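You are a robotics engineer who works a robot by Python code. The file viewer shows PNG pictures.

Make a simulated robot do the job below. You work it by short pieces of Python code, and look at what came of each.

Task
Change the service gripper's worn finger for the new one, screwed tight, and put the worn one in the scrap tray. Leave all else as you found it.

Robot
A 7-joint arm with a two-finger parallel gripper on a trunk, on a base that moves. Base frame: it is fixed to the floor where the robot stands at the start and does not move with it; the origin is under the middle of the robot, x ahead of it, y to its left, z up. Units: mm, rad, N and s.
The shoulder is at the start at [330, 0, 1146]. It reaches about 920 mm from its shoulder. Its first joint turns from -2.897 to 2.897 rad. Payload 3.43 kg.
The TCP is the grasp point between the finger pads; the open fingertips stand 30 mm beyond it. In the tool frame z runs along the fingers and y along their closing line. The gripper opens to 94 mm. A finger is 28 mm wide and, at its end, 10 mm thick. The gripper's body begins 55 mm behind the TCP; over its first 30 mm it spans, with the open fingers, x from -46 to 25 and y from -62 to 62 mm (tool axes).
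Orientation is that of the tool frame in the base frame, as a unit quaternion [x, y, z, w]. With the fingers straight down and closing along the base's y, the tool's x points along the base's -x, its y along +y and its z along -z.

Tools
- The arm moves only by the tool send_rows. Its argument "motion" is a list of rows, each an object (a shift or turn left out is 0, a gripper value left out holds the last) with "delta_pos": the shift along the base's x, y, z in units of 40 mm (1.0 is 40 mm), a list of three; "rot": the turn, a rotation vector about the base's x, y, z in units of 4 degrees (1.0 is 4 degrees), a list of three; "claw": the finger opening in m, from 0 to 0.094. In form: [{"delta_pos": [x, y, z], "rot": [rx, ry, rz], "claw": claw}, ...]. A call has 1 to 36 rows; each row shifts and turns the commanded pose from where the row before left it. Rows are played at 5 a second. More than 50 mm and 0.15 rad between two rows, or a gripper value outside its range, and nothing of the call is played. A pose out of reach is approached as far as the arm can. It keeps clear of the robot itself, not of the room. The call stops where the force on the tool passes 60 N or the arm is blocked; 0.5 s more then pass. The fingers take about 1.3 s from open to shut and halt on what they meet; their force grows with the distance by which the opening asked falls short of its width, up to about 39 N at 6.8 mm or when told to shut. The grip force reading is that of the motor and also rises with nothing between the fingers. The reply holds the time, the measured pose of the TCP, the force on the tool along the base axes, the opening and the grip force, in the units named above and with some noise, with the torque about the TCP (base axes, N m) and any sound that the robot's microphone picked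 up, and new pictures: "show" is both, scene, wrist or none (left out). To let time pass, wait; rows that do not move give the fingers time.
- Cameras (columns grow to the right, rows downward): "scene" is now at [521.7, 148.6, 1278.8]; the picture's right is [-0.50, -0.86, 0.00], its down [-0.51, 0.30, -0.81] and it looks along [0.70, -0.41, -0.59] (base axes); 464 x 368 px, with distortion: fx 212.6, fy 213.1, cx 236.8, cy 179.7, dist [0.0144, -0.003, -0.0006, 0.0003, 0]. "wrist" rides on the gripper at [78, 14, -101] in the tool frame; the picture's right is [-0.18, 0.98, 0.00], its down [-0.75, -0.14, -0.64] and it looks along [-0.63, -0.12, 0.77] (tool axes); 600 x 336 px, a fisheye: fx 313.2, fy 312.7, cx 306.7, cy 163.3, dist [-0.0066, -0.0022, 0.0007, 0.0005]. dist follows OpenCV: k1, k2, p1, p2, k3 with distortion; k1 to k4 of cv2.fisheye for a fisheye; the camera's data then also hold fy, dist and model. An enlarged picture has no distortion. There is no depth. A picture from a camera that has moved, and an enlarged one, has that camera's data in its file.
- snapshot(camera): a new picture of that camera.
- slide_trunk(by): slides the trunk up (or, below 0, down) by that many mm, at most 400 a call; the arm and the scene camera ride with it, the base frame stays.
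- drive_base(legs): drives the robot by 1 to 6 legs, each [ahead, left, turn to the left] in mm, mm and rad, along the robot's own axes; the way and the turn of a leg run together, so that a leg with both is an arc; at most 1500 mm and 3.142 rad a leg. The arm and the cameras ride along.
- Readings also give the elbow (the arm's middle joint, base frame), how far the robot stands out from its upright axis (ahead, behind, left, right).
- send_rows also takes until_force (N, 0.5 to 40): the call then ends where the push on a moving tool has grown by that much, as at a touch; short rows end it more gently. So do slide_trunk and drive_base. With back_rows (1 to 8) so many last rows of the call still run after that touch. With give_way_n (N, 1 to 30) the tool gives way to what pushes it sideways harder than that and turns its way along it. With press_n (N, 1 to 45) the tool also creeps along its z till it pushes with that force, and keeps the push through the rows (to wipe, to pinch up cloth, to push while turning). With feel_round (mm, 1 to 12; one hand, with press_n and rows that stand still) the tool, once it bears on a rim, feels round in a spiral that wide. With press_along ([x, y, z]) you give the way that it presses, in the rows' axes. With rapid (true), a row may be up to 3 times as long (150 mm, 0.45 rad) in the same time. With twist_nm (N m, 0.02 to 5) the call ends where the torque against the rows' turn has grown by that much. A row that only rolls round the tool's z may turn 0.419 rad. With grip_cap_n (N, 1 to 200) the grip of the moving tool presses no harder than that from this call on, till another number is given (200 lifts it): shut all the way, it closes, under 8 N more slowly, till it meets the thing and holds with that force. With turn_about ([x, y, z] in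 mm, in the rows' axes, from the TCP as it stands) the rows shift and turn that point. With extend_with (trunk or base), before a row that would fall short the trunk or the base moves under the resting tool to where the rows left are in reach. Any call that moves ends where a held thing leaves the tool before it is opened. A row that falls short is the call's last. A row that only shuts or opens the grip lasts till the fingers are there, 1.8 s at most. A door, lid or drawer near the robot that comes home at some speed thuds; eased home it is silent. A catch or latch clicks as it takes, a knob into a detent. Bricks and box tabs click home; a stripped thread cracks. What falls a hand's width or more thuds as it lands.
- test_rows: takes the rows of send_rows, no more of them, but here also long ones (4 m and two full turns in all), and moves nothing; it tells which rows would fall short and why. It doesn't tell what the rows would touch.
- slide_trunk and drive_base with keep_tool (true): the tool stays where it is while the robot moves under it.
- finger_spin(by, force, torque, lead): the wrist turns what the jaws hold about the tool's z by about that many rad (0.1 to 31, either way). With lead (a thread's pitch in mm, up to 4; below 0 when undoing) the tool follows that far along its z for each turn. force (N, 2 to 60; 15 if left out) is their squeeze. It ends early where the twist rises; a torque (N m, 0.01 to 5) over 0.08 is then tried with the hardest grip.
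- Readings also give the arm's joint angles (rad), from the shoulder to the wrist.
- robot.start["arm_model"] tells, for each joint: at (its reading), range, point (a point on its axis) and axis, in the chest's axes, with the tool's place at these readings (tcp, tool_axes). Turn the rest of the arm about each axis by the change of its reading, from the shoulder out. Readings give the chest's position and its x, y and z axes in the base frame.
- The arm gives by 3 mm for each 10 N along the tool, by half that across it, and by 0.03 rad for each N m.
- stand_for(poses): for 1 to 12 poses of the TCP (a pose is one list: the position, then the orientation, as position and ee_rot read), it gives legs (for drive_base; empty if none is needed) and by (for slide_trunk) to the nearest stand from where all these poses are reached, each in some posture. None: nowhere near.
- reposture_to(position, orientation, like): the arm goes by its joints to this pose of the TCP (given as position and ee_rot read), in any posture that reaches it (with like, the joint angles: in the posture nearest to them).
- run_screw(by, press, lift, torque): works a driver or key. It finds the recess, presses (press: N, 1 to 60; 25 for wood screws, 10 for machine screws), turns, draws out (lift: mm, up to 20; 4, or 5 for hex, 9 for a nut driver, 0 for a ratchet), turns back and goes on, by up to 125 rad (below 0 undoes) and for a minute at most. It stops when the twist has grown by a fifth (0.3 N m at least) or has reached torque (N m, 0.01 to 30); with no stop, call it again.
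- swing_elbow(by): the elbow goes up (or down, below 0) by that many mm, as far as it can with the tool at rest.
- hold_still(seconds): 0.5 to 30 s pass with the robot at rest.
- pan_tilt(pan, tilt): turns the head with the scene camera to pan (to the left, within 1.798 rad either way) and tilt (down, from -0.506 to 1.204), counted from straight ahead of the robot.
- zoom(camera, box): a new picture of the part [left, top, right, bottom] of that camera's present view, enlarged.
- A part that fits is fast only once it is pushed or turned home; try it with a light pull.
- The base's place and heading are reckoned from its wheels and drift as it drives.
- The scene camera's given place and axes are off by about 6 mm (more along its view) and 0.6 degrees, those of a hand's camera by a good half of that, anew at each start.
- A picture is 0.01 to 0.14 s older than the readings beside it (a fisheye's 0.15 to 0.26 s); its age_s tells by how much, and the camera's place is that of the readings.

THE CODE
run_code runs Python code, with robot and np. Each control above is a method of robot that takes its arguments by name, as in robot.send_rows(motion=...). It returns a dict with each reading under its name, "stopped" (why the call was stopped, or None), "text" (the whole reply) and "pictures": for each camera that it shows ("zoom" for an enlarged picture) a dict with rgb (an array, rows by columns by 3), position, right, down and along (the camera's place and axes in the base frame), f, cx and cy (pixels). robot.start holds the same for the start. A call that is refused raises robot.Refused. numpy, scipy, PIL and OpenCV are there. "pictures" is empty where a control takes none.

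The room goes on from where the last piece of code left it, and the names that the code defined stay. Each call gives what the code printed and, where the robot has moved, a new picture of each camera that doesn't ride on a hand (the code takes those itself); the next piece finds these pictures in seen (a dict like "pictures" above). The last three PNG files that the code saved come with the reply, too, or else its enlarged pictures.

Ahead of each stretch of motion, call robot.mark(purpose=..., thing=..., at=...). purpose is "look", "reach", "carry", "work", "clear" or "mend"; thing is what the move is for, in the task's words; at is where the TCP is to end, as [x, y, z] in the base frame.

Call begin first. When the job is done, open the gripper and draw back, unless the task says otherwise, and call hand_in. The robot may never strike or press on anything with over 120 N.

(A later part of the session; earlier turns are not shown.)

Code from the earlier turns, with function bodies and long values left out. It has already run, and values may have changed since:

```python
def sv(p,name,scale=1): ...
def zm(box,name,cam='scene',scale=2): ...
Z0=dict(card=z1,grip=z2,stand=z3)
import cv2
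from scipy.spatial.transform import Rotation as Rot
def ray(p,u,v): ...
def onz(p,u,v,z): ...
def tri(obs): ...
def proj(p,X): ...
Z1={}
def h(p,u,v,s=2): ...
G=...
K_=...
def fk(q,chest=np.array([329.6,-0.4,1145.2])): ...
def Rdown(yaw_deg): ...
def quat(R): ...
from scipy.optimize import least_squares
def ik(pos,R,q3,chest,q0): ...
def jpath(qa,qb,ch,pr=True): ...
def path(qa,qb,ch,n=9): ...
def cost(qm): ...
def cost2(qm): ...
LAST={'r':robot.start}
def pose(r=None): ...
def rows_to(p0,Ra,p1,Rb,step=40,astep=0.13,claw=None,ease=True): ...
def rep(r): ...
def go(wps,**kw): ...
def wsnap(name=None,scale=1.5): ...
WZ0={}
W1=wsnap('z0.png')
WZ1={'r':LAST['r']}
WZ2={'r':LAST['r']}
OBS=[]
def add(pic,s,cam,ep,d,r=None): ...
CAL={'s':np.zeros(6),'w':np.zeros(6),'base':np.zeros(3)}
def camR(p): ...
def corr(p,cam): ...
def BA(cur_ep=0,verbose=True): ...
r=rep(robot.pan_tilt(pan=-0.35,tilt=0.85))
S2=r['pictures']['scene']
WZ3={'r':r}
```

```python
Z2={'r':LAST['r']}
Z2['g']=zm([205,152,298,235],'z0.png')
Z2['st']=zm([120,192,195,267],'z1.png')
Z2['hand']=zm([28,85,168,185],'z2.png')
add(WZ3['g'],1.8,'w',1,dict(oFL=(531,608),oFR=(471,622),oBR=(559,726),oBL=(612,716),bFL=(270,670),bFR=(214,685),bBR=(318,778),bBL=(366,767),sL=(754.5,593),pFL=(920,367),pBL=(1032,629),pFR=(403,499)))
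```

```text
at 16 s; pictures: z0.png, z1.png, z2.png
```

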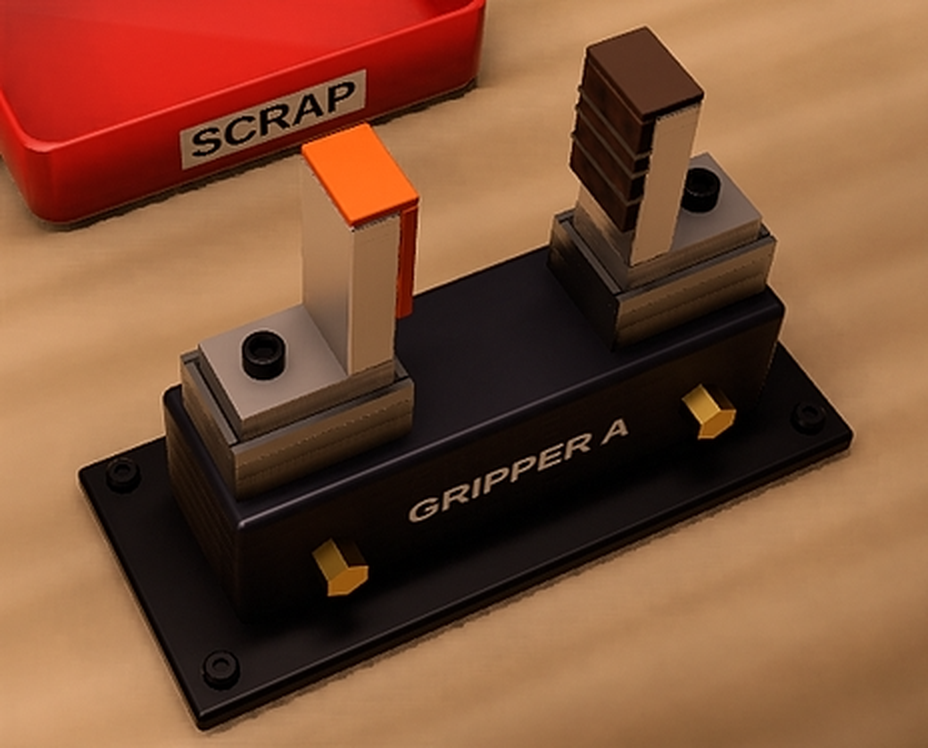

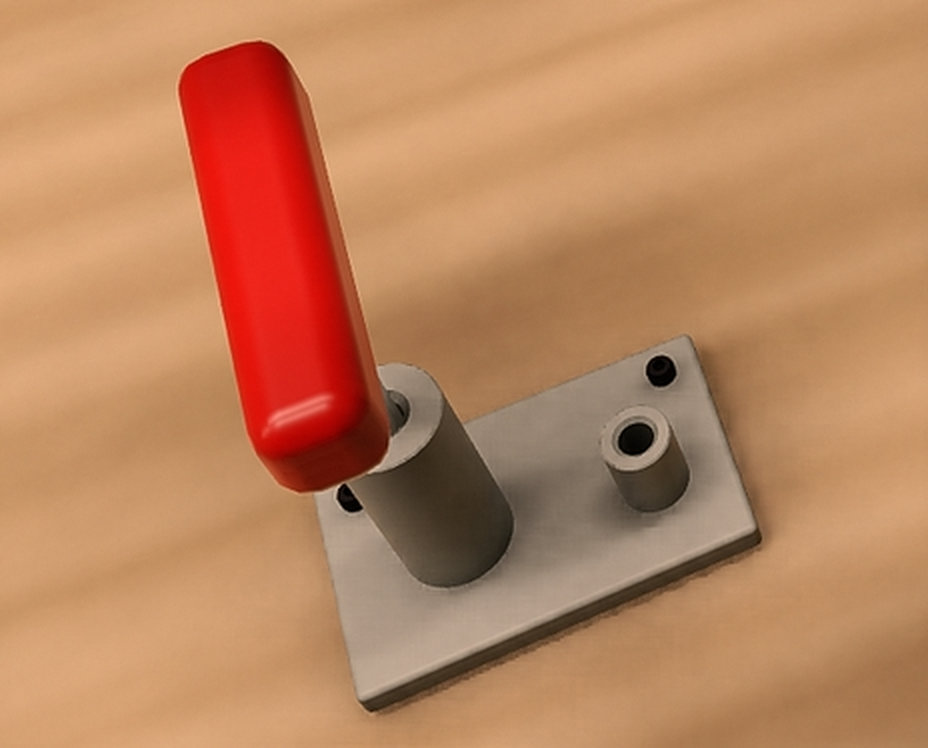

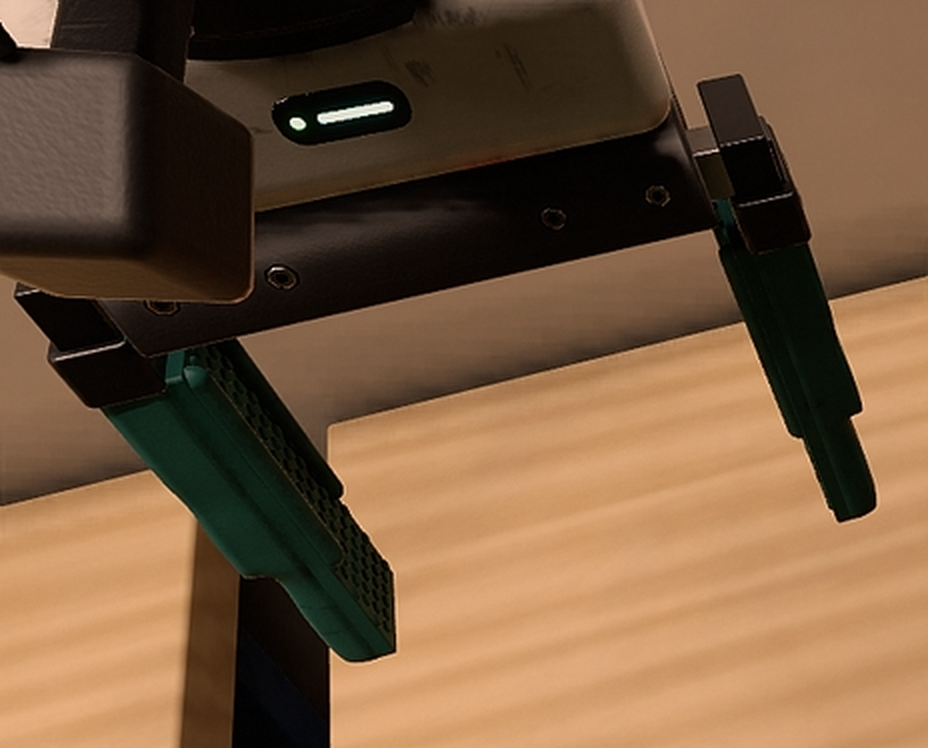

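```python
add(Z2['g'],2,'s',1,dict(oBL=(302,146),oBR=(367,123),oFR=(419,198),oFL=(353,222),bBL=(586,47),bBR=(645,26),bFR=(703,93),bFL=(643,115),sL=(262,348),sR=(701,183),pBL=(79,470),pFL=(199,720),pFR=(853,433),hL=(348,581),hR=(716,424)))
add(Z2['st'],2,'s',1,dict(rest=(635,438),kFL=(360,702),kFR=(758,527),kBR=(689,334)))
add(Z2['hand'],2,'s',1,dict(T_s2=(282,278),T_s3=(553,218),T_s4=(658,195),T_pn=(396,652),T_pf=(394,572),T_mn=(838,522)),Z2['r'])
PT=BA(1)
for k in ['hfar','hnear']:
    print(k,tri([h(corr(Z0['st'],'s'),*K_[k][0]),h(corr(Z1['st'],'s'),*K_[k][1]),h(corr(Z2['st'],'s'),*{'hfar':(228,57),'hnear':(300,420)}[k])]))
```

```text
{'s': array([ 0.31, -5.39,  5.51, -0.7 ,  0.35, -0.87]), 'w': array([-1.72, -0.6 , -2.91,  1.26,  0.72, -0.43]), 'base': array([1.6 , 0.27, 0.  ])} tool [ 13.46  47.92  30.12  23.42  39.39  21.6  -64.03] 
sd [0.73 0.86 0.79 0.17 0.17 0.11 0.24 0.61 0.79 0.27 0.12 0.1  0.41 1.59
 0.17]
rms 0.40740514644356807 [('pFL', 's', 1.0), ('oFL', 's', 1.1), ('pFL', 's', 1.2), ('oFR', 'w', 1.3)]
bBL [941.44   3.37 969.21] [0.57 0.48 0.9 ]
bBR [943.47 -11.73 969.04] [0.58 0.49 0.9 ]
bFL [918.12   0.47 968.61] [0.56 0.48 0.89]
bFR [920.08 -14.94 968.87] [0.57 0.49 0.89]
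hL [888.39  77.59 866.63] [0.68 0.47 1.01]
hR [900.23 -26.17 866.92] [0.72 0.51 1.  ]
kBL [911.26 279.75 846.47] [3.44 0.91 3.88]
kBR [919.95 200.49 846.61] [0.77 0.46 1.11]
kFL [863.31 274.27 844.94] [1.56 0.66 2.39]
kFR [872.4  194.96 845.75] [1.56 0.47 2.31]
oBL [933.5   72.89 969.71] [0.55 0.43 0.9 ]
oBR [935.13  58.03 969.49] [0.55 0.44 0.9 ]
oFL [909.81  70.28 968.97] [0.54 0.44 0.9 ]
oFR [911.2   55.17 969.04] [0.54 0.45 0.89]
pBL [952.45 127.99 847.25] [0.75 0.47 1.15]
pFL [875.74 118.61 845.59] [0.63 0.44 0.99]
pFR [897.53 -69.18 845.05] [0.75 0.73 1.1 ]
post [888.24 252.22 901.11] [3.1  0.72 3.31]
rest [888.51 212.94 866.62] [1.66 0.47 2.26]
sL [919.    87.69 922.99] [0.59 0.47 0.99]
sR [932.07 -28.16 922.99] [2.03 1.28 2.15]
hfar (array([925.25, 255.72, 967.92]), [0.21, 0.91, 1.08])
hnear (array([852.22, 247.48, 967.32]), [0.94, 1.11, 0.69])
at 16 s; pictures: none, as the robot has not moved
```

```python
YAW=6.5
robot.mark(purpose='reach',thing='hex key',at=[887,252,960])
r=go([([887,252,1015],Rdown(YAW),dict(step=25,claw=0.05))])
W3=wsnap('z0.png')
WZ4={'r':r}
u=proj(corr(W3,'w'),[[887,252,968],[888,213,866],[863,274,845],[925,256,968]]);print(u)
WZ4['k']=zm([225,10,375,200],'z1.png','wrist',1.8)
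WZ4['g']=zm([0,40,180,180],'z2.png','wrist',1.8)
```

```text
t 17.5 stop None pos [ 888.3  252.1 1016.5] yaw/ry/rx [ 6.65  0.11 -0.01] F [0.7, -0.5, -0.1] T [0.01, 0.03, 0.0] w 50.5 gf 0.1 
  q [0.325, 1.602, -1.363, 2.023, 1.693, -1.745, 1.6] elbow [834.7, -83.7, 1165.3] chest [469.9, 0.5, 1142.4]
[[307.87 100.89]
 [261.04  49.86]
 [330.87  11.63]
 [318.11 155.5 ]]
at 18 s; pictures: scene, z0.png, z1.png, z2.png
```

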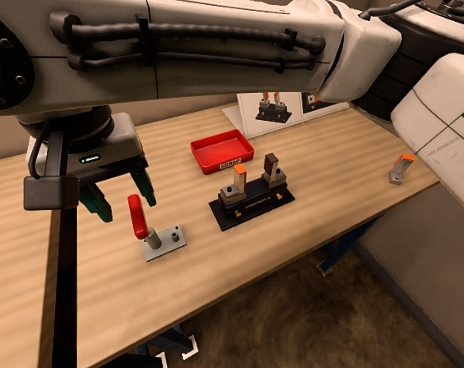

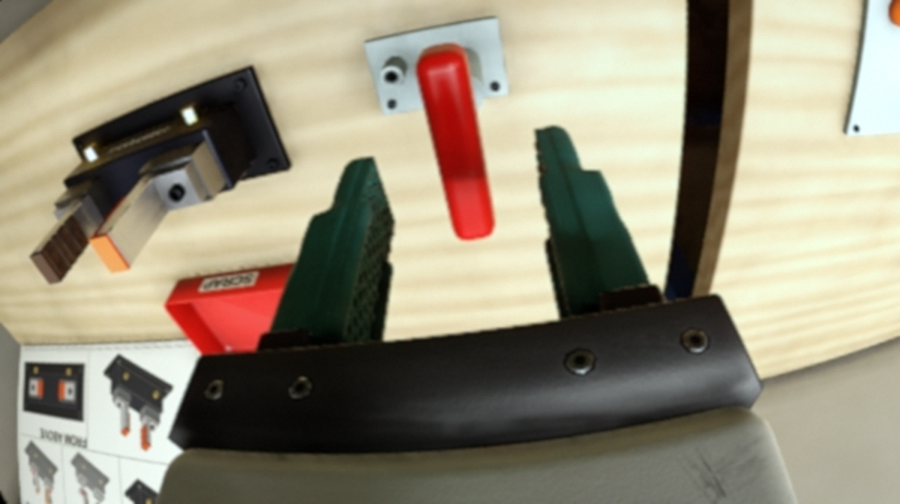

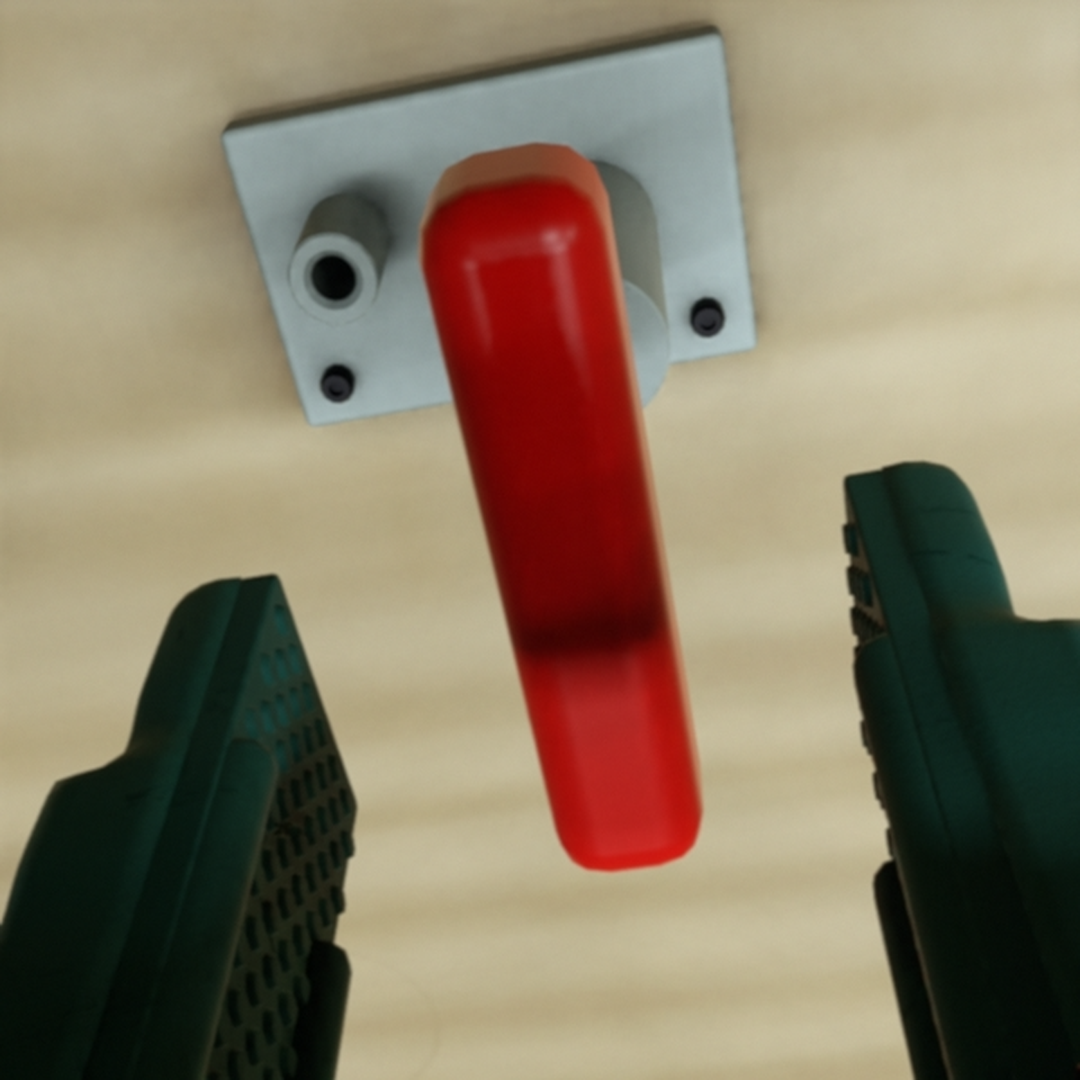

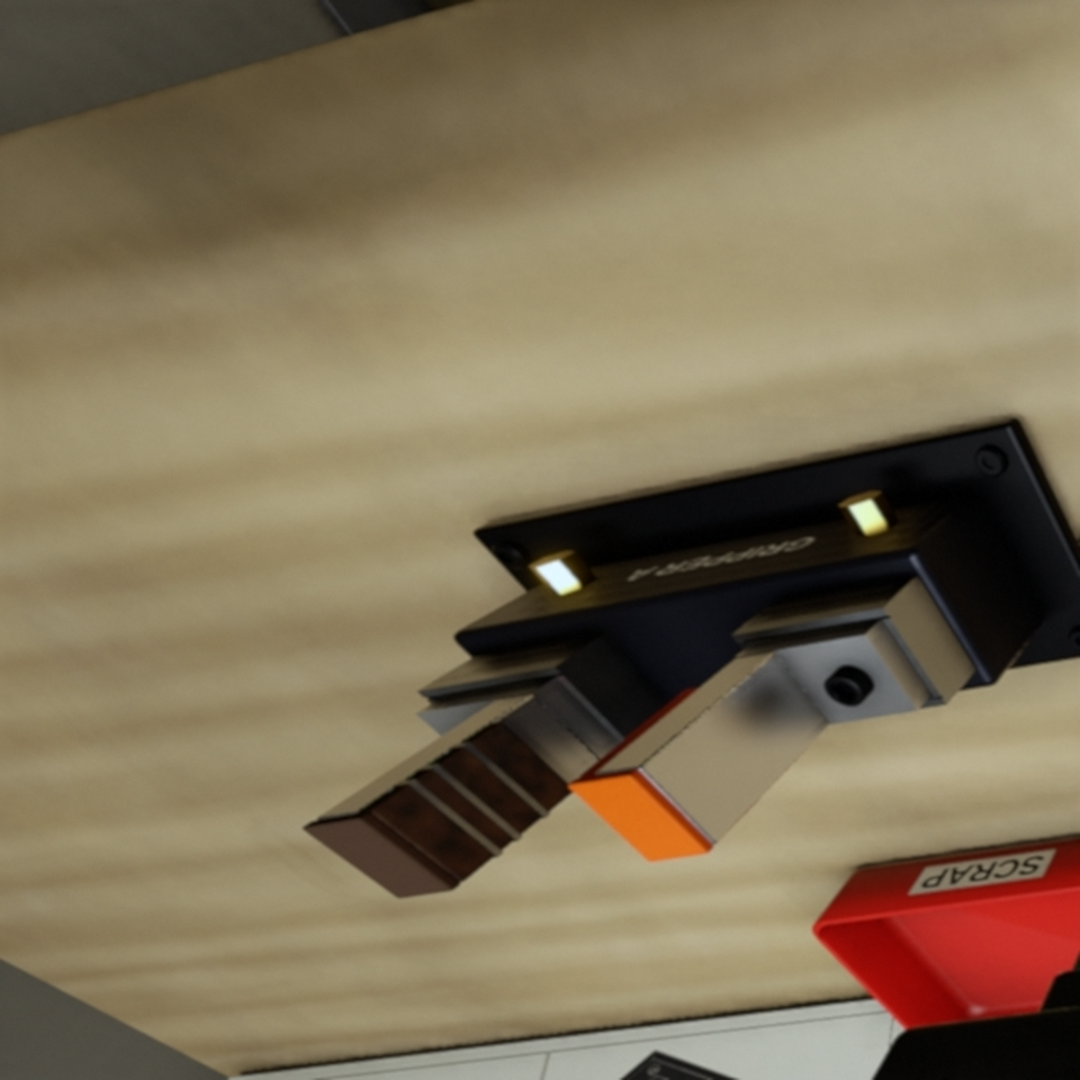

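```python
add(WZ4['k'],1.8,'w',1,dict(rest=(333,278),kFL=(719,31),kFR=(222,133),kBR=(311,426),kBL=(755,348)))
add(WZ4['g'],1.8,'w',1,dict(oFL=(630,775),oFR=(570,786),oBR=(649,861),oBL=(706,853),bFL=(358,817),bFR=(304,827),bBR=(399,897),bBL=(449,891),sL=(844,688),pFL=(1011,423),pFR=(474,533)))
PT=BA(1)
def redhull(p,seed):
    im=p['rgb'].astype(float);m=((im[...,0]>1.0*(im[...,1]+im[...,2])*1.25)&(im[...,0]>40)).astype(np.uint8)
    n,l=cv2.connectedComponents(m);m=(l==l[int(seed[1]),int(seed[0])]).astype(np.uint8)
    c=max(cv2.findContours(m,cv2.RETR_EXTERNAL,cv2.CHAIN_APPROX_NONE)[0],key=len)[:,0]
    return c
def shift0(p):
    q_=dict(p);q_['position']=np.array(p['position'])-[CAL['base'][0],CAL['base'][1],0];return q_
views=[(shift0(corr(Z0['st'],'s')),(120,100)),(shift0(corr(Z1['st'],'s')),(222,90)),(corr(Z2['st'],'s'),(130,120)),(corr(WZ4['k'],'w'),(310,270))]
planes=[]
for p,seed in views:
    c=redhull(p,seed).astype(float)
    if p['rgb'].shape[0]==600: c=np.array([(533,143),(568,147),(596,168),(608,197),(703,810),(697,843),(680,857),(610,871),(580,866),(562,843),(423,262),(422,228),(430,195),(447,168),(480,153)])/1.8
    cen=ray(p,*c.mean(0))[1]
    for a in np.linspace(0,2*np.pi,48,endpoint=False):
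        n2=np.array([np.cos(a),np.sin(a)]);pt=c[np.argmax(c@n2)]+0.4*n2;t2=np.array([-n2[1],n2[0]])
        o,d1=ray(p,*pt);_,d2=ray(p,*(pt+5*t2));n=np.cross(d1,d2);n/=np.linalg.norm(n)
        if n@cen>0:n=-n
        planes.append((n,n@o))
N_=np.array([p[0] for p in planes]);D_=np.array([p[1] for p in planes])
def res(x):
    R=Rot.from_euler('zyx',x[3:6],degrees=True).as_matrix()
    return N_@x[:3]+np.abs(N_@R)@(x[6:9]-x[9])+x[9]-D_
s_=least_squares(res,[887,252,958,6,0,0,40,9,10,4],loss='soft_l1');print(s_.x,np.std(s_.fun))
Z2['new']=zm([380,145,425,190],'z0.png')
```

```text
{'s': array([ 0.48, -5.71,  5.69, -0.76,  0.28, -0.89]), 'w': array([-1.84, -0.61, -2.7 ,  1.27,  0.75, -0.35]), 'base': array([ 1.34,  0.21, -0.01])} tool [ 13.43  47.88  30.08  23.57  39.27  21.54 -64.08] 
sd [0.66 0.85 0.79 0.17 0.16 0.1  0.24 0.58 0.77 0.24 0.12 0.1  0.38 1.43
 0.15]
rms 0.42437232510992473 [('pFL', 's', 0.9), ('oFL', 's', 1.2), ('pFL', 's', 1.1), ('oFR', 'w', 1.5), ('oFR', 'w', 1.1)]
bBL [941.75   3.64 969.28] [0.55 0.46 0.88]
bBR [943.76 -11.45 968.99] [0.56 0.47 0.89]
bFL [918.46   0.73 968.69] [0.55 0.46 0.88]
bFR [920.49 -14.63 968.81] [0.55 0.47 0.88]
hL [888.66  77.87 866.7 ] [0.66 0.45 0.99]
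hR [900.56 -25.86 866.92] [0.7  0.5  0.98]
kBL [911.37 279.88 846.7 ] [1.04 0.43 1.69]
kBR [920.39 201.07 846.43] [0.67 0.38 1.05]
kFL [862.05 274.08 847.03] [0.77 0.4  1.47]
kFR [871.66 195.37 846.92] [0.77 0.39 1.35]
oBL [933.82  73.16 969.72] [0.53 0.41 0.88]
oBR [935.44  58.28 969.54] [0.53 0.42 0.88]
oFL [910.23  70.54 969.12] [0.52 0.42 0.88]
oFR [911.73  55.49 969.16] [0.53 0.42 0.88]
pBL [952.76 128.25 847.25] [0.72 0.45 1.14]
pFL [875.98 118.91 845.6 ] [0.59 0.4  0.97]
pFR [897.92 -68.84 844.94] [0.71 0.72 1.07]
post [888.15 252.41 901.53] [3.02 0.68 3.23]
rest [888.32 213.09 867.26] [0.8  0.36 1.34]
sL [919.24  87.91 922.9 ] [0.57 0.45 0.96]
sR [932.22 -27.72 923.18] [2.03 1.27 2.13]
[890.38 251.63 956.83   6.55  -0.44   0.15  40.2    8.75  10.84   5.42] 0.4866506137258022
at 18 s; pictures: z0.png
```

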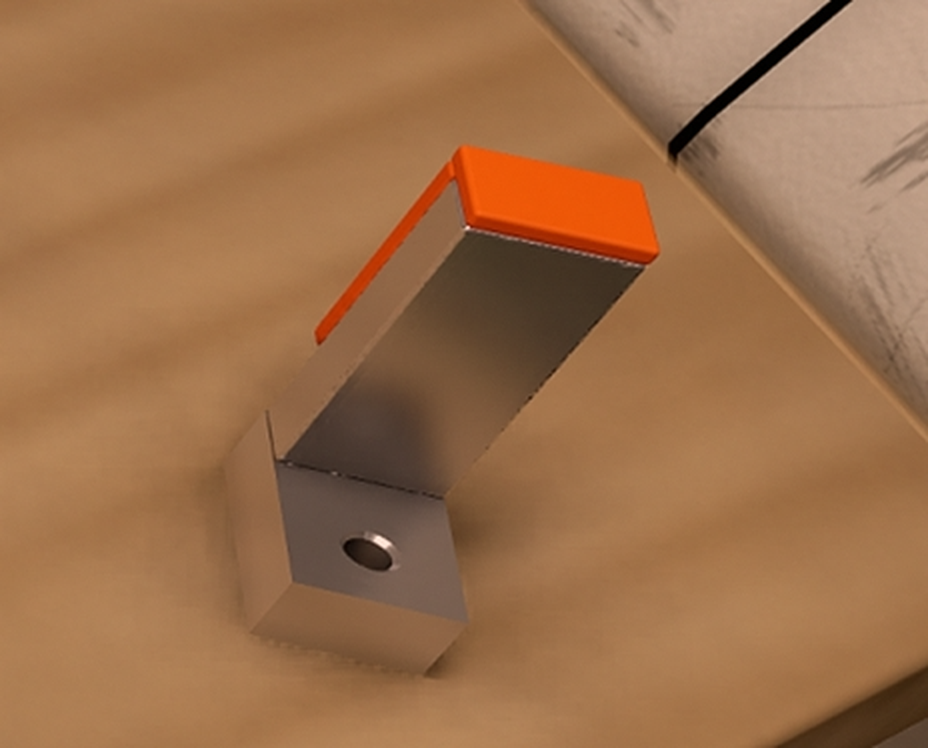

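```python
KEY=np.array([890.2,251.6,957.])
robot.mark(purpose='reach',thing='hex key',at=KEY.tolist())
r=go([(KEY,Rdown(6.55),dict(step=18))])
p,R=pose()
if np.linalg.norm((p-KEY)[:2])<1.2:
    r=rep(robot.send_rows(motion=[{'claw':0.0},{},{}]))
W4=wsnap('z0.png')
zm([95,150,205,270],'z1.png')
```

```text
t 18.9 stop None pos [889.5 251.6 957.4] yaw/ry/rx [ 6.65  0.23 -0.01] F [-0.3, 0.5, 0.2] T [0.0, 0.0, -0.01] w 50.5 gf 0.0 
  q [0.34, 1.567, -1.51, 2.042, 1.599, -1.627, 1.59] elbow [832.3, -82.2, 1142.8] chest [470.0, 0.6, 1142.1]
t 20.9 stop None pos [889.6 251.5 957.9] yaw/ry/rx [ 6.65 -0.01 -0.11] F [0.2, -0.4, 0.2] T [-0.03, 0.01, -0.02] w 21.6 gf 38.7 
  q [0.34, 1.569, -1.51, 2.042, 1.597, -1.628, 1.592] elbow [832.3, -82.2, 1142.8] chest [470.0, 0.6, 1142.1]
at 21 s; pictures: scene, z0.png, z1.png
```

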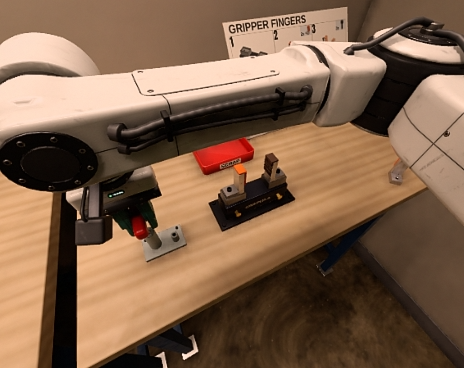

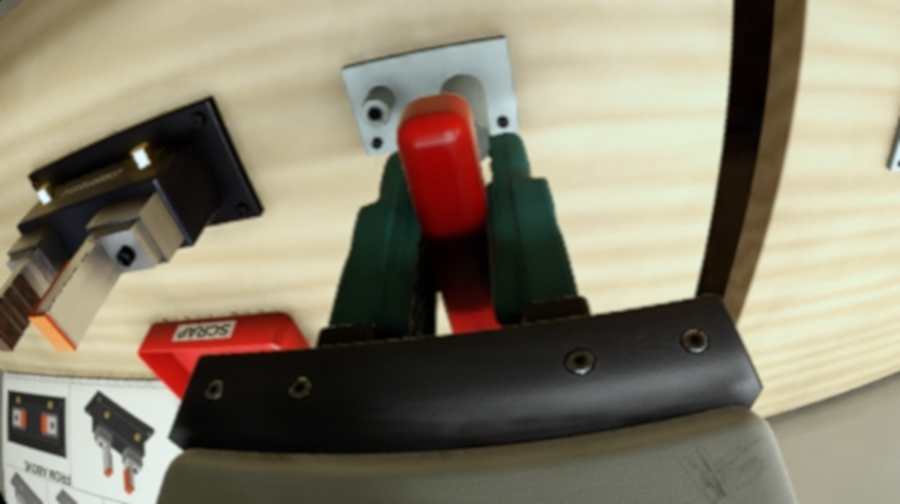

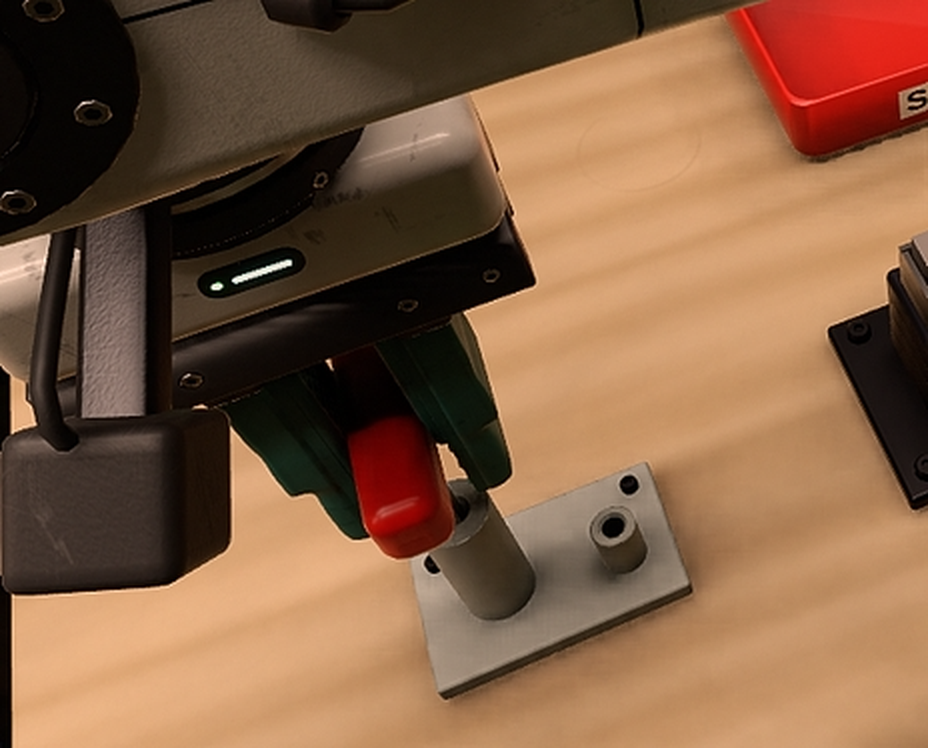

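```python
KEYG=pose()
WZ5={'r':LAST['r']}
WZ5['k']=robot.zoom(camera='wrist',box=[220,15,360,145])['pictures']['zoom']
robot.mark(purpose='carry',thing='hex key',at=[932,-28,1045])
r=go([(KEYG[0]+[0,0,135],None,dict(step=18))])
WZ6={'r':r}
WZ6['k']=zm([250,5,350,105],'z0.png','wrist',1.5)
sv(WZ5['k'],'z1.png',1.5)
Z3={'r':r};Z3['tip']=zm([60,150,190,265],'z2.png')
```

```text
t 23.1 stop None pos [ 888.3  251.9 1091.8] yaw/ry/rx [ 6.65 -0.01 -0.11] F [0.5, -0.2, -1.0] T [-0.01, 0.02, 0.01] w 21.6 gf 39.9 
  q [0.33, 1.819, -1.323, 1.943, 1.894, -1.707, 1.553] elbow [821.6, -79.1, 1240.9] chest [469.7, 0.1, 1141.0]
at 23 s; pictures: scene, z0.png, z1.png, z2.png
```

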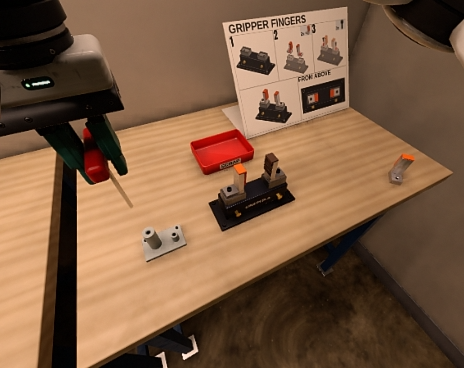

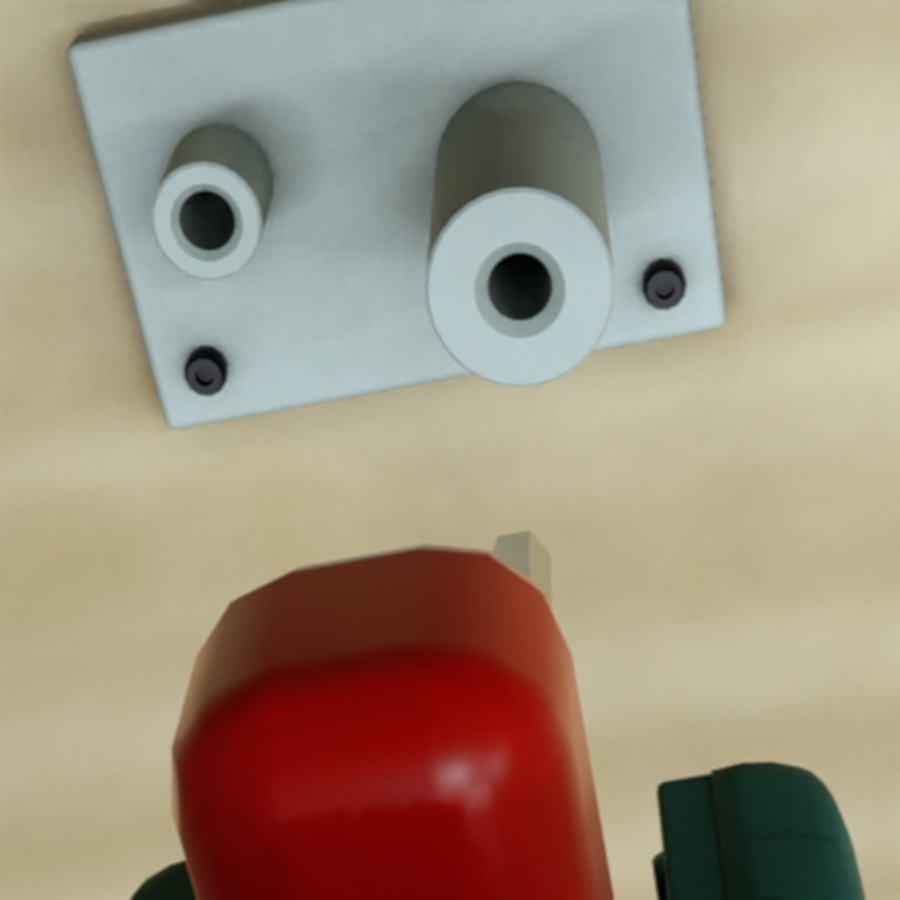

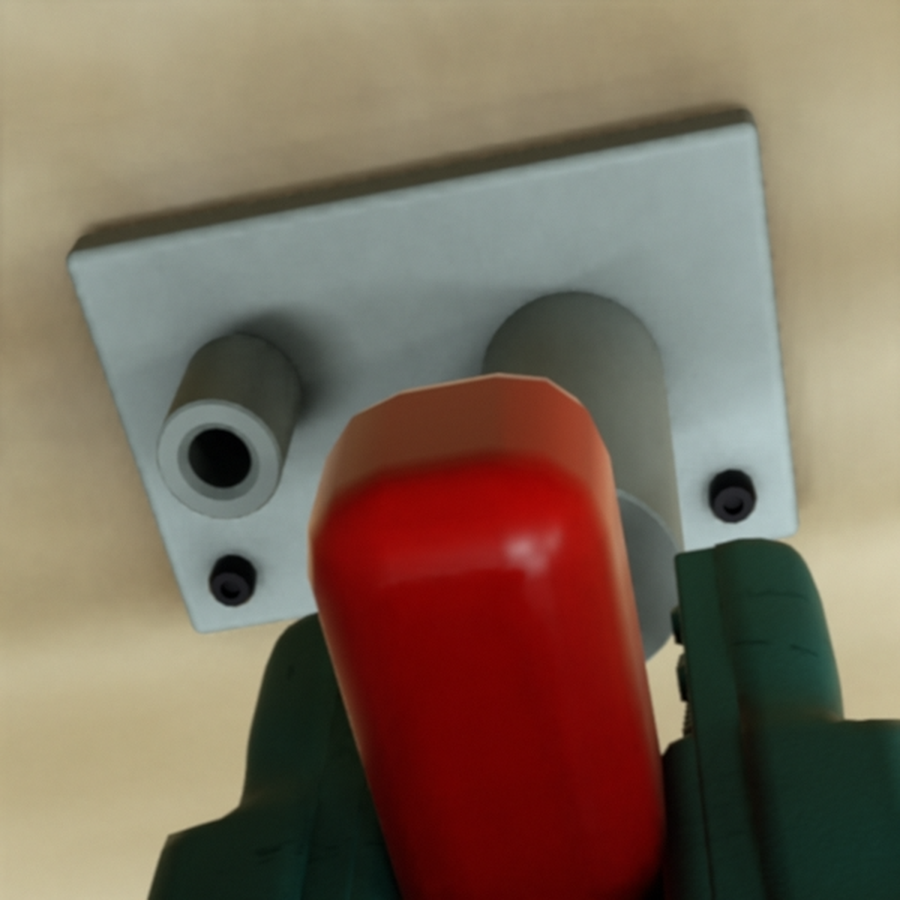

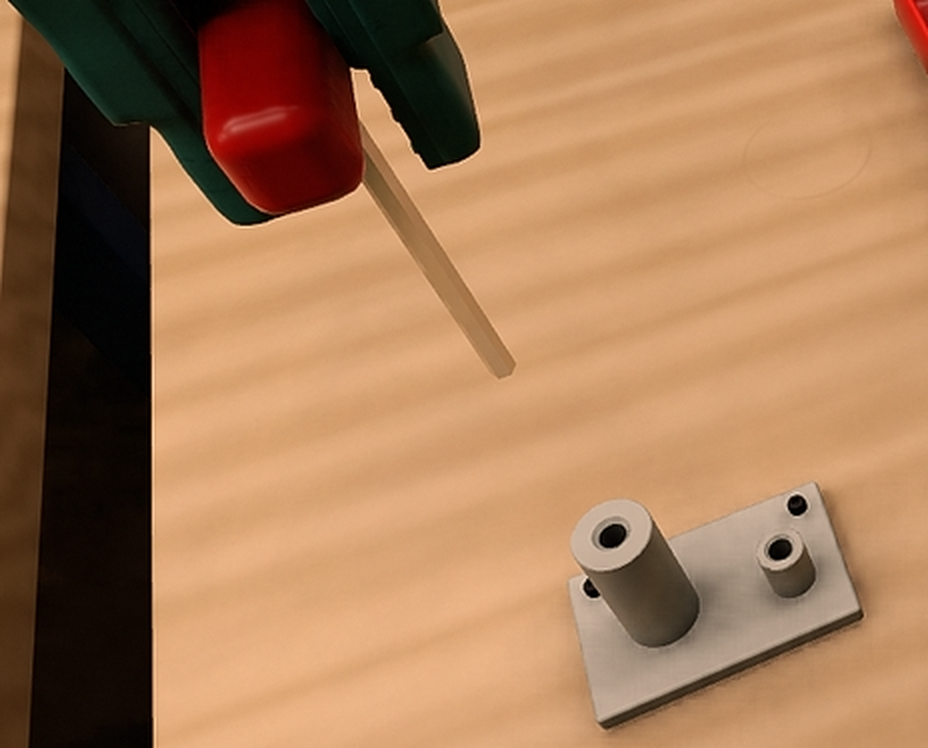

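```python
add(WZ6['k'],1.5,'w',1,dict(rest=(207.5,220),post=(519,287),kFR=(69,50),kBR=(171,430),kBL=(725,326)))
add(WZ5['k'],1.5,'w',1,dict(rest=(220,459),kFR=(67,259),kBR=(198,635),kBL=(798,533),kFL=(755,121)))
add(Z3['tip'],2,'s',1,dict(post=(611,535),rest=(780,549)))
PT=BA(1)
X,e=tri([h(corr(WZ6['k'],'w'),519,562,1.5),h(corr(Z3['tip'],'s'),502,367)])
p,R=pose();TIP=R.T@(X-p);print(X,e,TIP)
print([onz(*h(corr(P_,'s'),*uv),922.9) for P_,uv in [(Z2['g'],(701,183)),(shift0(Z0['gall']),(632,179)),(shift0(Z1['g']),(833,323))]])
print([onz(*h(corr(P_,'s'),*uv),922.9) for P_,uv in [(Z2['g'],(262,348)),(shift0(Z0['gall']),(243,349)),(shift0(Z1['g']),(296,191))]])
```

```text
{'s': array([ 0.27, -5.42,  5.91, -0.64,  0.32, -0.91]), 'w': array([-1.82, -0.95, -2.89,  1.05,  0.73, -0.37]), 'base': array([ 1.16,  0.24, -0.01])} tool [ 13.45  47.87  29.99  23.84  39.25  21.52 -64.18] 
sd [0.64 0.81 0.78 0.17 0.15 0.1  0.23 0.56 0.76 0.21 0.11 0.1  0.36 1.37
 0.15]
rms 0.41928541031654704 [('pFL', 's', 0.9), ('oFL', 's', 1.2), ('pFL', 's', 1.1), ('oFR', 'w', 1.5), ('oFR', 'w', 1.1)]
bBL [941.99   3.63 969.52] [0.54 0.44 0.87]
bBR [944.   -11.46 969.23] [0.55 0.45 0.88]
bFL [918.7    0.73 968.88] [0.53 0.45 0.87]
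bFR [920.74 -14.63 969.01] [0.54 0.45 0.87]
hL [889.11  77.77 866.77] [0.64 0.44 0.98]
hR [901.02 -25.95 867.04] [0.69 0.48 0.97]
kBL [911.71 279.62 846.75] [0.82 0.34 1.49]
kBR [921.06 201.11 846.29] [0.61 0.32 1.  ]
kFL [862.84 273.87 846.62] [0.69 0.35 1.41]
kFR [872.51 195.31 846.38] [0.63 0.34 1.22]
oBL [934.04  73.14 969.91] [0.52 0.39 0.87]
oBR [935.67  58.26 969.74] [0.52 0.4  0.87]
oFL [910.46  70.52 969.27] [0.51 0.4  0.87]
oFR [911.97  55.48 969.32] [0.51 0.41 0.87]
pBL [953.3  128.1  847.27] [0.69 0.43 1.12]
pFL [876.49 118.8  845.59] [0.57 0.38 0.95]
pFR [898.46 -69.01 845.02] [0.69 0.7  1.05]
post [889.9  252.42 900.11] [0.75 0.33 1.29]
rest [888.83 213.03 867.15] [0.64 0.3  1.19]
sL [919.58  87.85 923.03] [0.56 0.44 0.95]
sR [932.62 -27.79 923.3 ] [2.03 1.27 2.13]
[889.9  252.28 983.  ] [0.16, 0.16] [ -1.65   0.41 108.8 ]
[array([932.67, -27.84, 922.9 ]), array([932.03, -28.56, 922.9 ]), array([933.92, -27.34, 922.9 ])]
[array([919.65,  87.93, 922.9 ]), array([918.66,  87.  , 922.9 ]), array([921.04,  88.77, 922.9 ])]
at 23 s; pictures: none, as the robot has not moved
```

```python
SR=np.array([932.8,-27.8,923.])
R=Rdown(6.55)
T1=SR+[0,0,15]-R@TIP
robot.mark(purpose='carry',thing='hex key',at=T1.tolist())
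p,Rc=pose()
r=go([([912,100,1104],R,dict(step=35,ease=False)),([T1[0],T1[1],1094],R,dict(step=32)),(T1,R,dict(step=15))])
W5=wsnap()
WZ7={'r':r};WZ7['g']=zm([255,10,385,140],'z0.png','wrist',1.8)
Z4={'r':r};Z4['g']=zm([250,140,305,190],'z1.png')
p,R=pose();print(p+R@TIP)
```

```text
t 24.4 stop stopped in row 5: the held thing left the tool; the commanded pose is now the measured one pos [ 908.4  114.5 1100.7] yaw/ry/rx [ 6.31 -0.11  0.01] F [0.0, -0.9, -0.7] T [0.02, 0.0, 0.0] w 0.0 gf 30.0 
  q [0.682, 1.836, -1.269, 2.058, 1.948, -1.702, 1.335] elbow [769.2, -198.2, 1248.0] chest [469.7, 0.2, 1141.5]
[910.21 115.1  991.91]
at 25 s; pictures: scene, z0.png, z1.png
```

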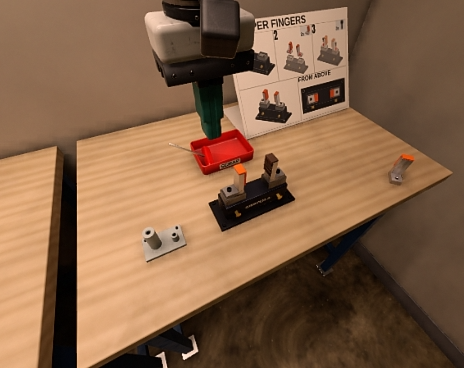

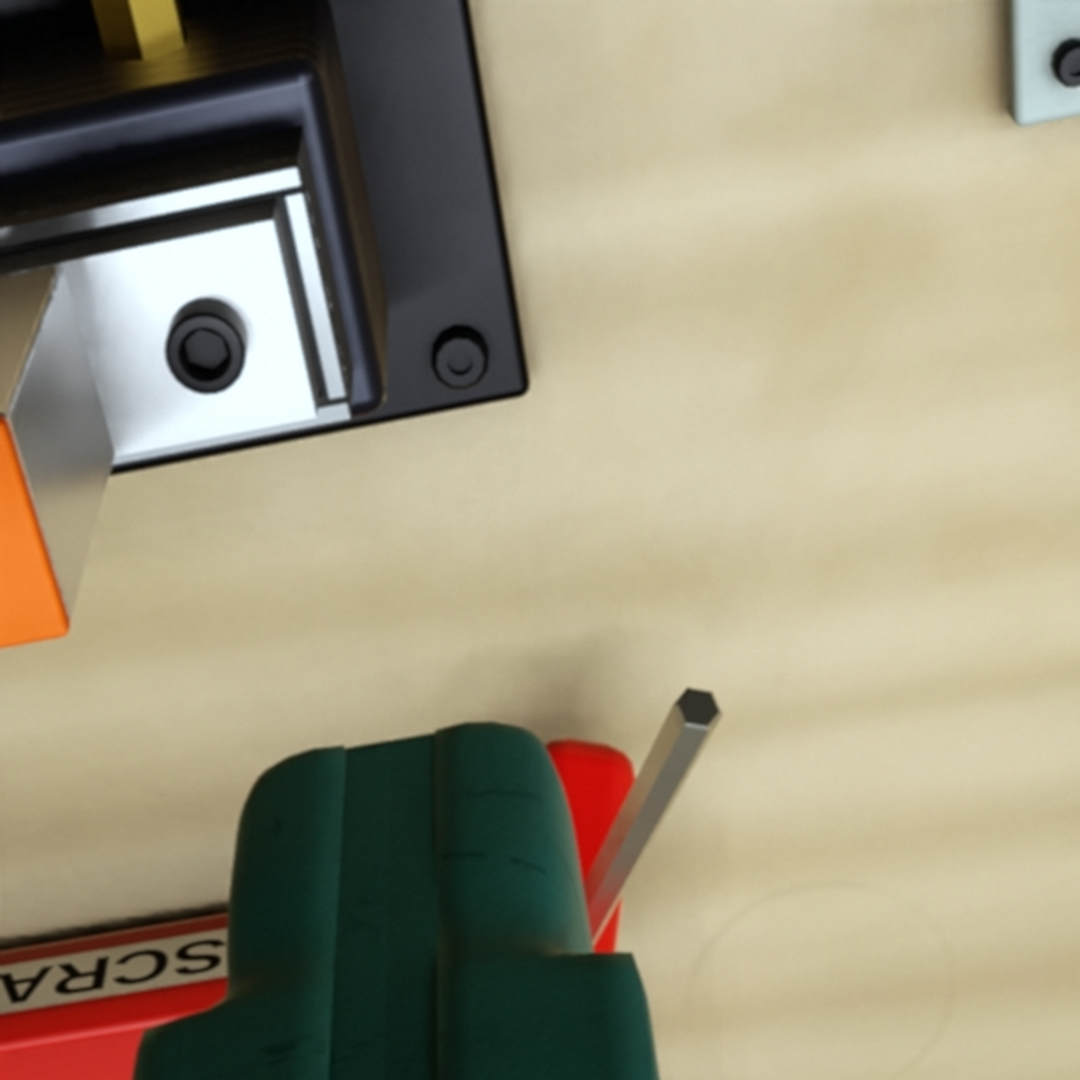

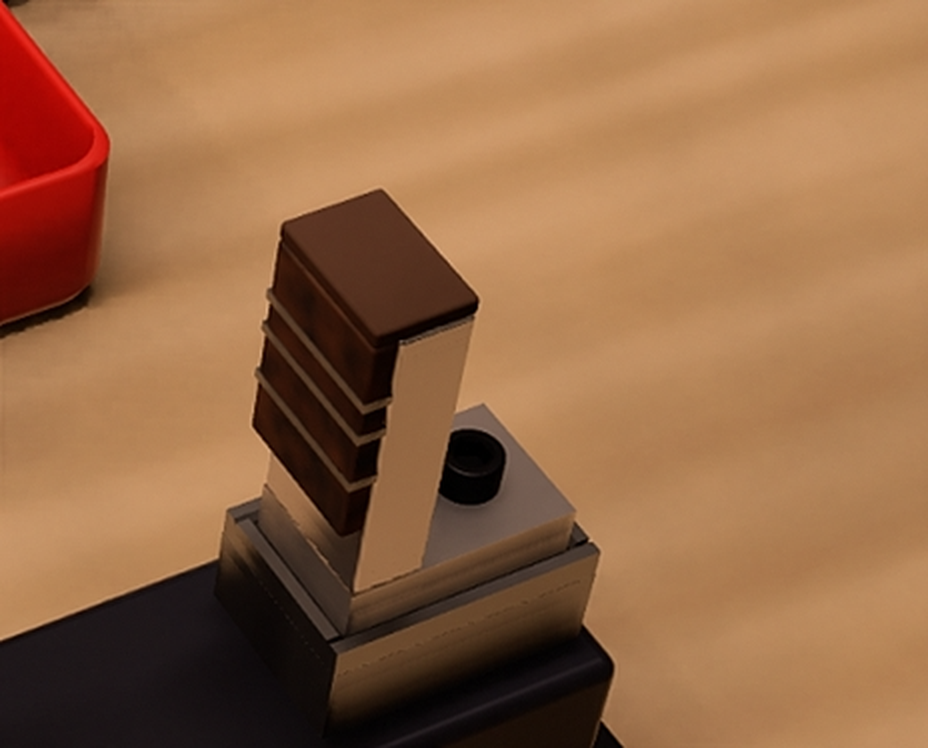

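```python
print(r['text'])
W5=wsnap('z0.png')
Z5={'r':r};Z5['k']=zm([160,120,260,185],'z1.png')
WZ8={'r':r};WZ8['k']=zm([240,70,400,220],'z2.png','wrist',1.8)
```

```text
clock: 24.4
position: [908.4, 114.5, 1100.7]
ee_rot: [-0.055, 0.998, 0.0, 0.001]
ft_force: [0.0, -0.9, -0.7]
ft_torque: [0.02, 0.0, 0.0]
width: 0.0
gripper_force: 30.0
joint angles: [0.682, 1.836, -1.269, 2.058, 1.948, -1.702, 1.335]
elbow: [769.2, -198.2, 1248.0]
joints allow a turn about the tool's z of: [1.745, -4.363]
trunk travel left (down, up): [-337.0, 273.0]
robot x, y, heading: [137.8, -1.6, 0.009]
stands out: [817.0, 450.0, 290.0, 290.0]
chest position: [469.7, 0.2, 1141.5]
chest axes: [[1.0, 0.0028, -0.0003], [-0.0028, 1.0, -0.0001], [0.0003, 0.0001, 1.0]]
head pan, tilt: [-0.349, 0.85]
heard: thud
stopped in row 5: the held thing left the tool; the commanded pose is now the measured one
at 25 s; pictures: z0.png, z1.png, z2.png
```

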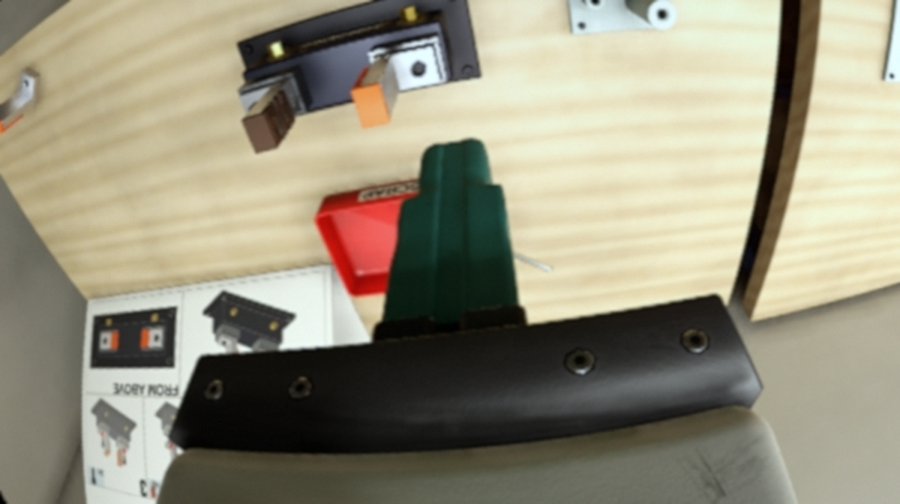

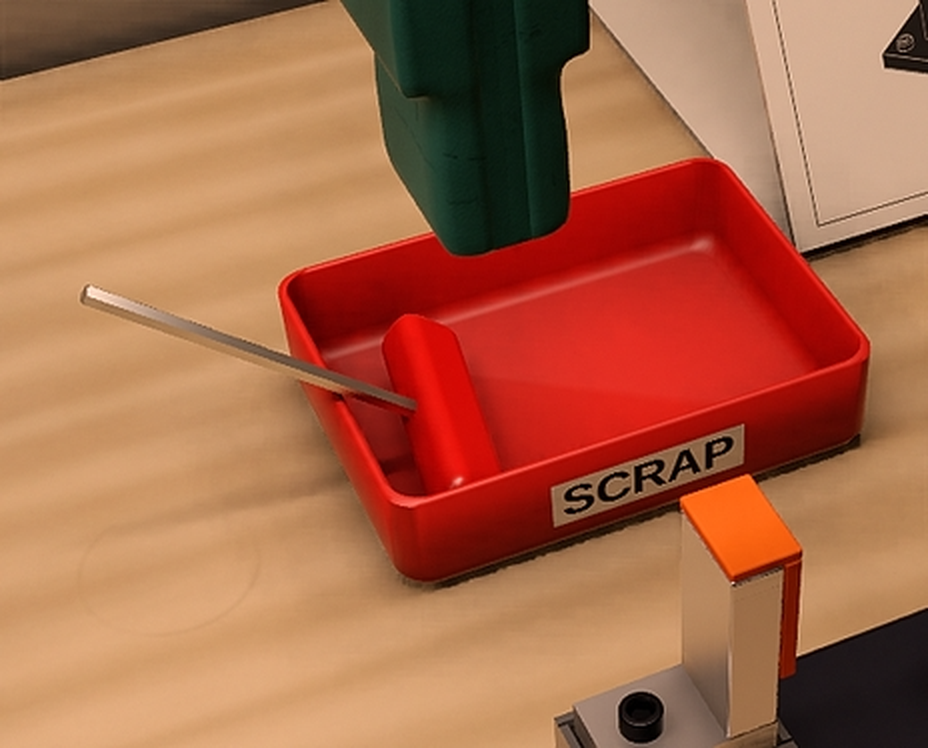

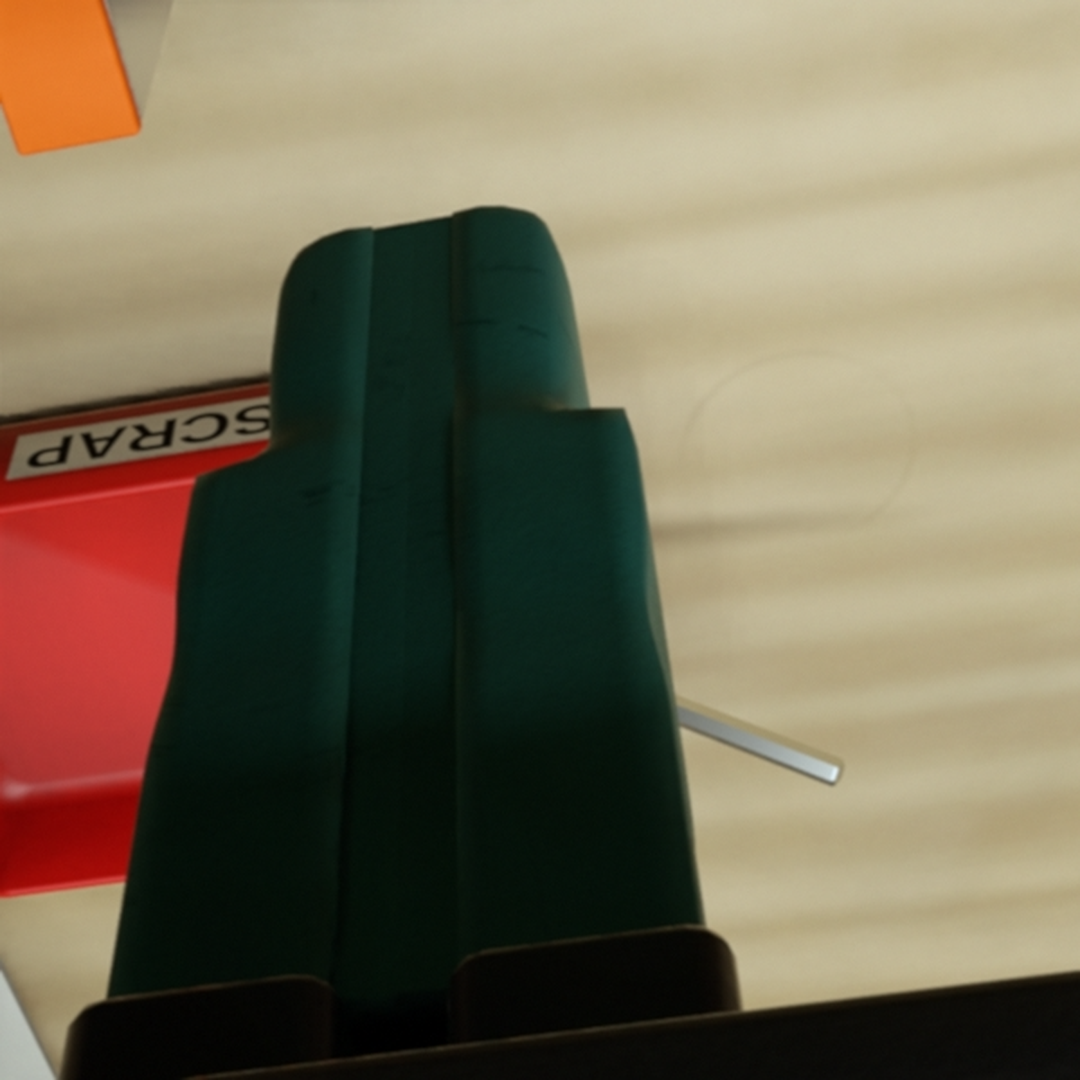

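```python
cs=corr(Z5['k'],'s');cw=corr(WZ8['k'],'w')
print('tip',tri([h(cs,87,294),h(cw,838,773,1.8)]))
def plane(p,a,b,s):
    o,d1=ray(*h(p,*a,s));_,d2=ray(*h(p,*b,s));n=np.cross(d1,d2);n/=np.linalg.norm(n);return n,n@o
n1,d1=plane(cs,(87,294),(416,407),2);n2,d2=plane(cw,(838,773),(680,713),1.8)
print('dir',np.cross(n1,n2)/np.linalg.norm(np.cross(n1,n2)),np.linalg.norm(np.cross(n1,n2)))
for z in [854,858,862]:
    root=onz(*h(cs,416,407),z);o,d=ray(*h(cs,87,294))
    b_=(o-root)@d;c_=(o-root)@(o-root)-97.5**2;t=-b_-np.sqrt(b_*b_-c_);print(root,o+t*d,(o+t*d-root)/97.5)
print('label',tri([h(cs,746,461),h(cw,17,437,1.8),h(corr(WZ1['fr'],'w'),474,141,1.3)]))
for uv in [(279,280),(398,508),(872,352),(712,152)]: print('rim',onz(*h(cs,*uv),868))
print('card',onz(*h(cs,803,258),839))
# ridge end in the tool frame
cf=corr(WZ1['fl'],'w');p1,R1=pose(WZ1['r'])
for uv in [(510,253),(600,433)]:
    o,d=ray(*h(cf,*uv,1.3));o=R1.T@(o-p1);d=R1.T@d;print('ridge end',o+d*(-46.8-o[1])/d[1])
a=zm([140,0,270,145],'z0.png');Z5['hand']=a
b=zm([162,128,225,178],'z1.png');Z5['k2']=b
WZ8['t']=zm([335,155,375,190],'z2.png','wrist',1.2)
```

```text
tip (array([1084.63,  177.3 ,  930.68]), [3.1, 3.1])
dir [-0.15  0.71  0.68] 0.23095531873727815
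[1102.86   98.79  854.  ] [1129.1   181.38  898.69] [0.27 0.85 0.46]
[1098.51   99.45  858.  ] [1116.38  180.92  908.49] [0.18 0.84 0.52]
[1094.16  100.1   862.  ] [1107.42  180.59  915.4 ] [0.14 0.83 0.55]
label (array([1051.63,   13.45,  850.01]), [1.18, 2.22, 1.15])
rim [1156.55  126.72  868.  ]
rim [1049.89  115.56  868.  ]
rim [1066.78  -31.74  868.  ]
rim [1175.09  -20.19  868.  ]
card [1147.8   -42.88  839.  ]
ridge end [ 11.41 -46.8    5.8 ]
ridge end [-10.63 -46.8    5.67]
at 25 s; pictures: z0.png, z1.png, z2.png
```

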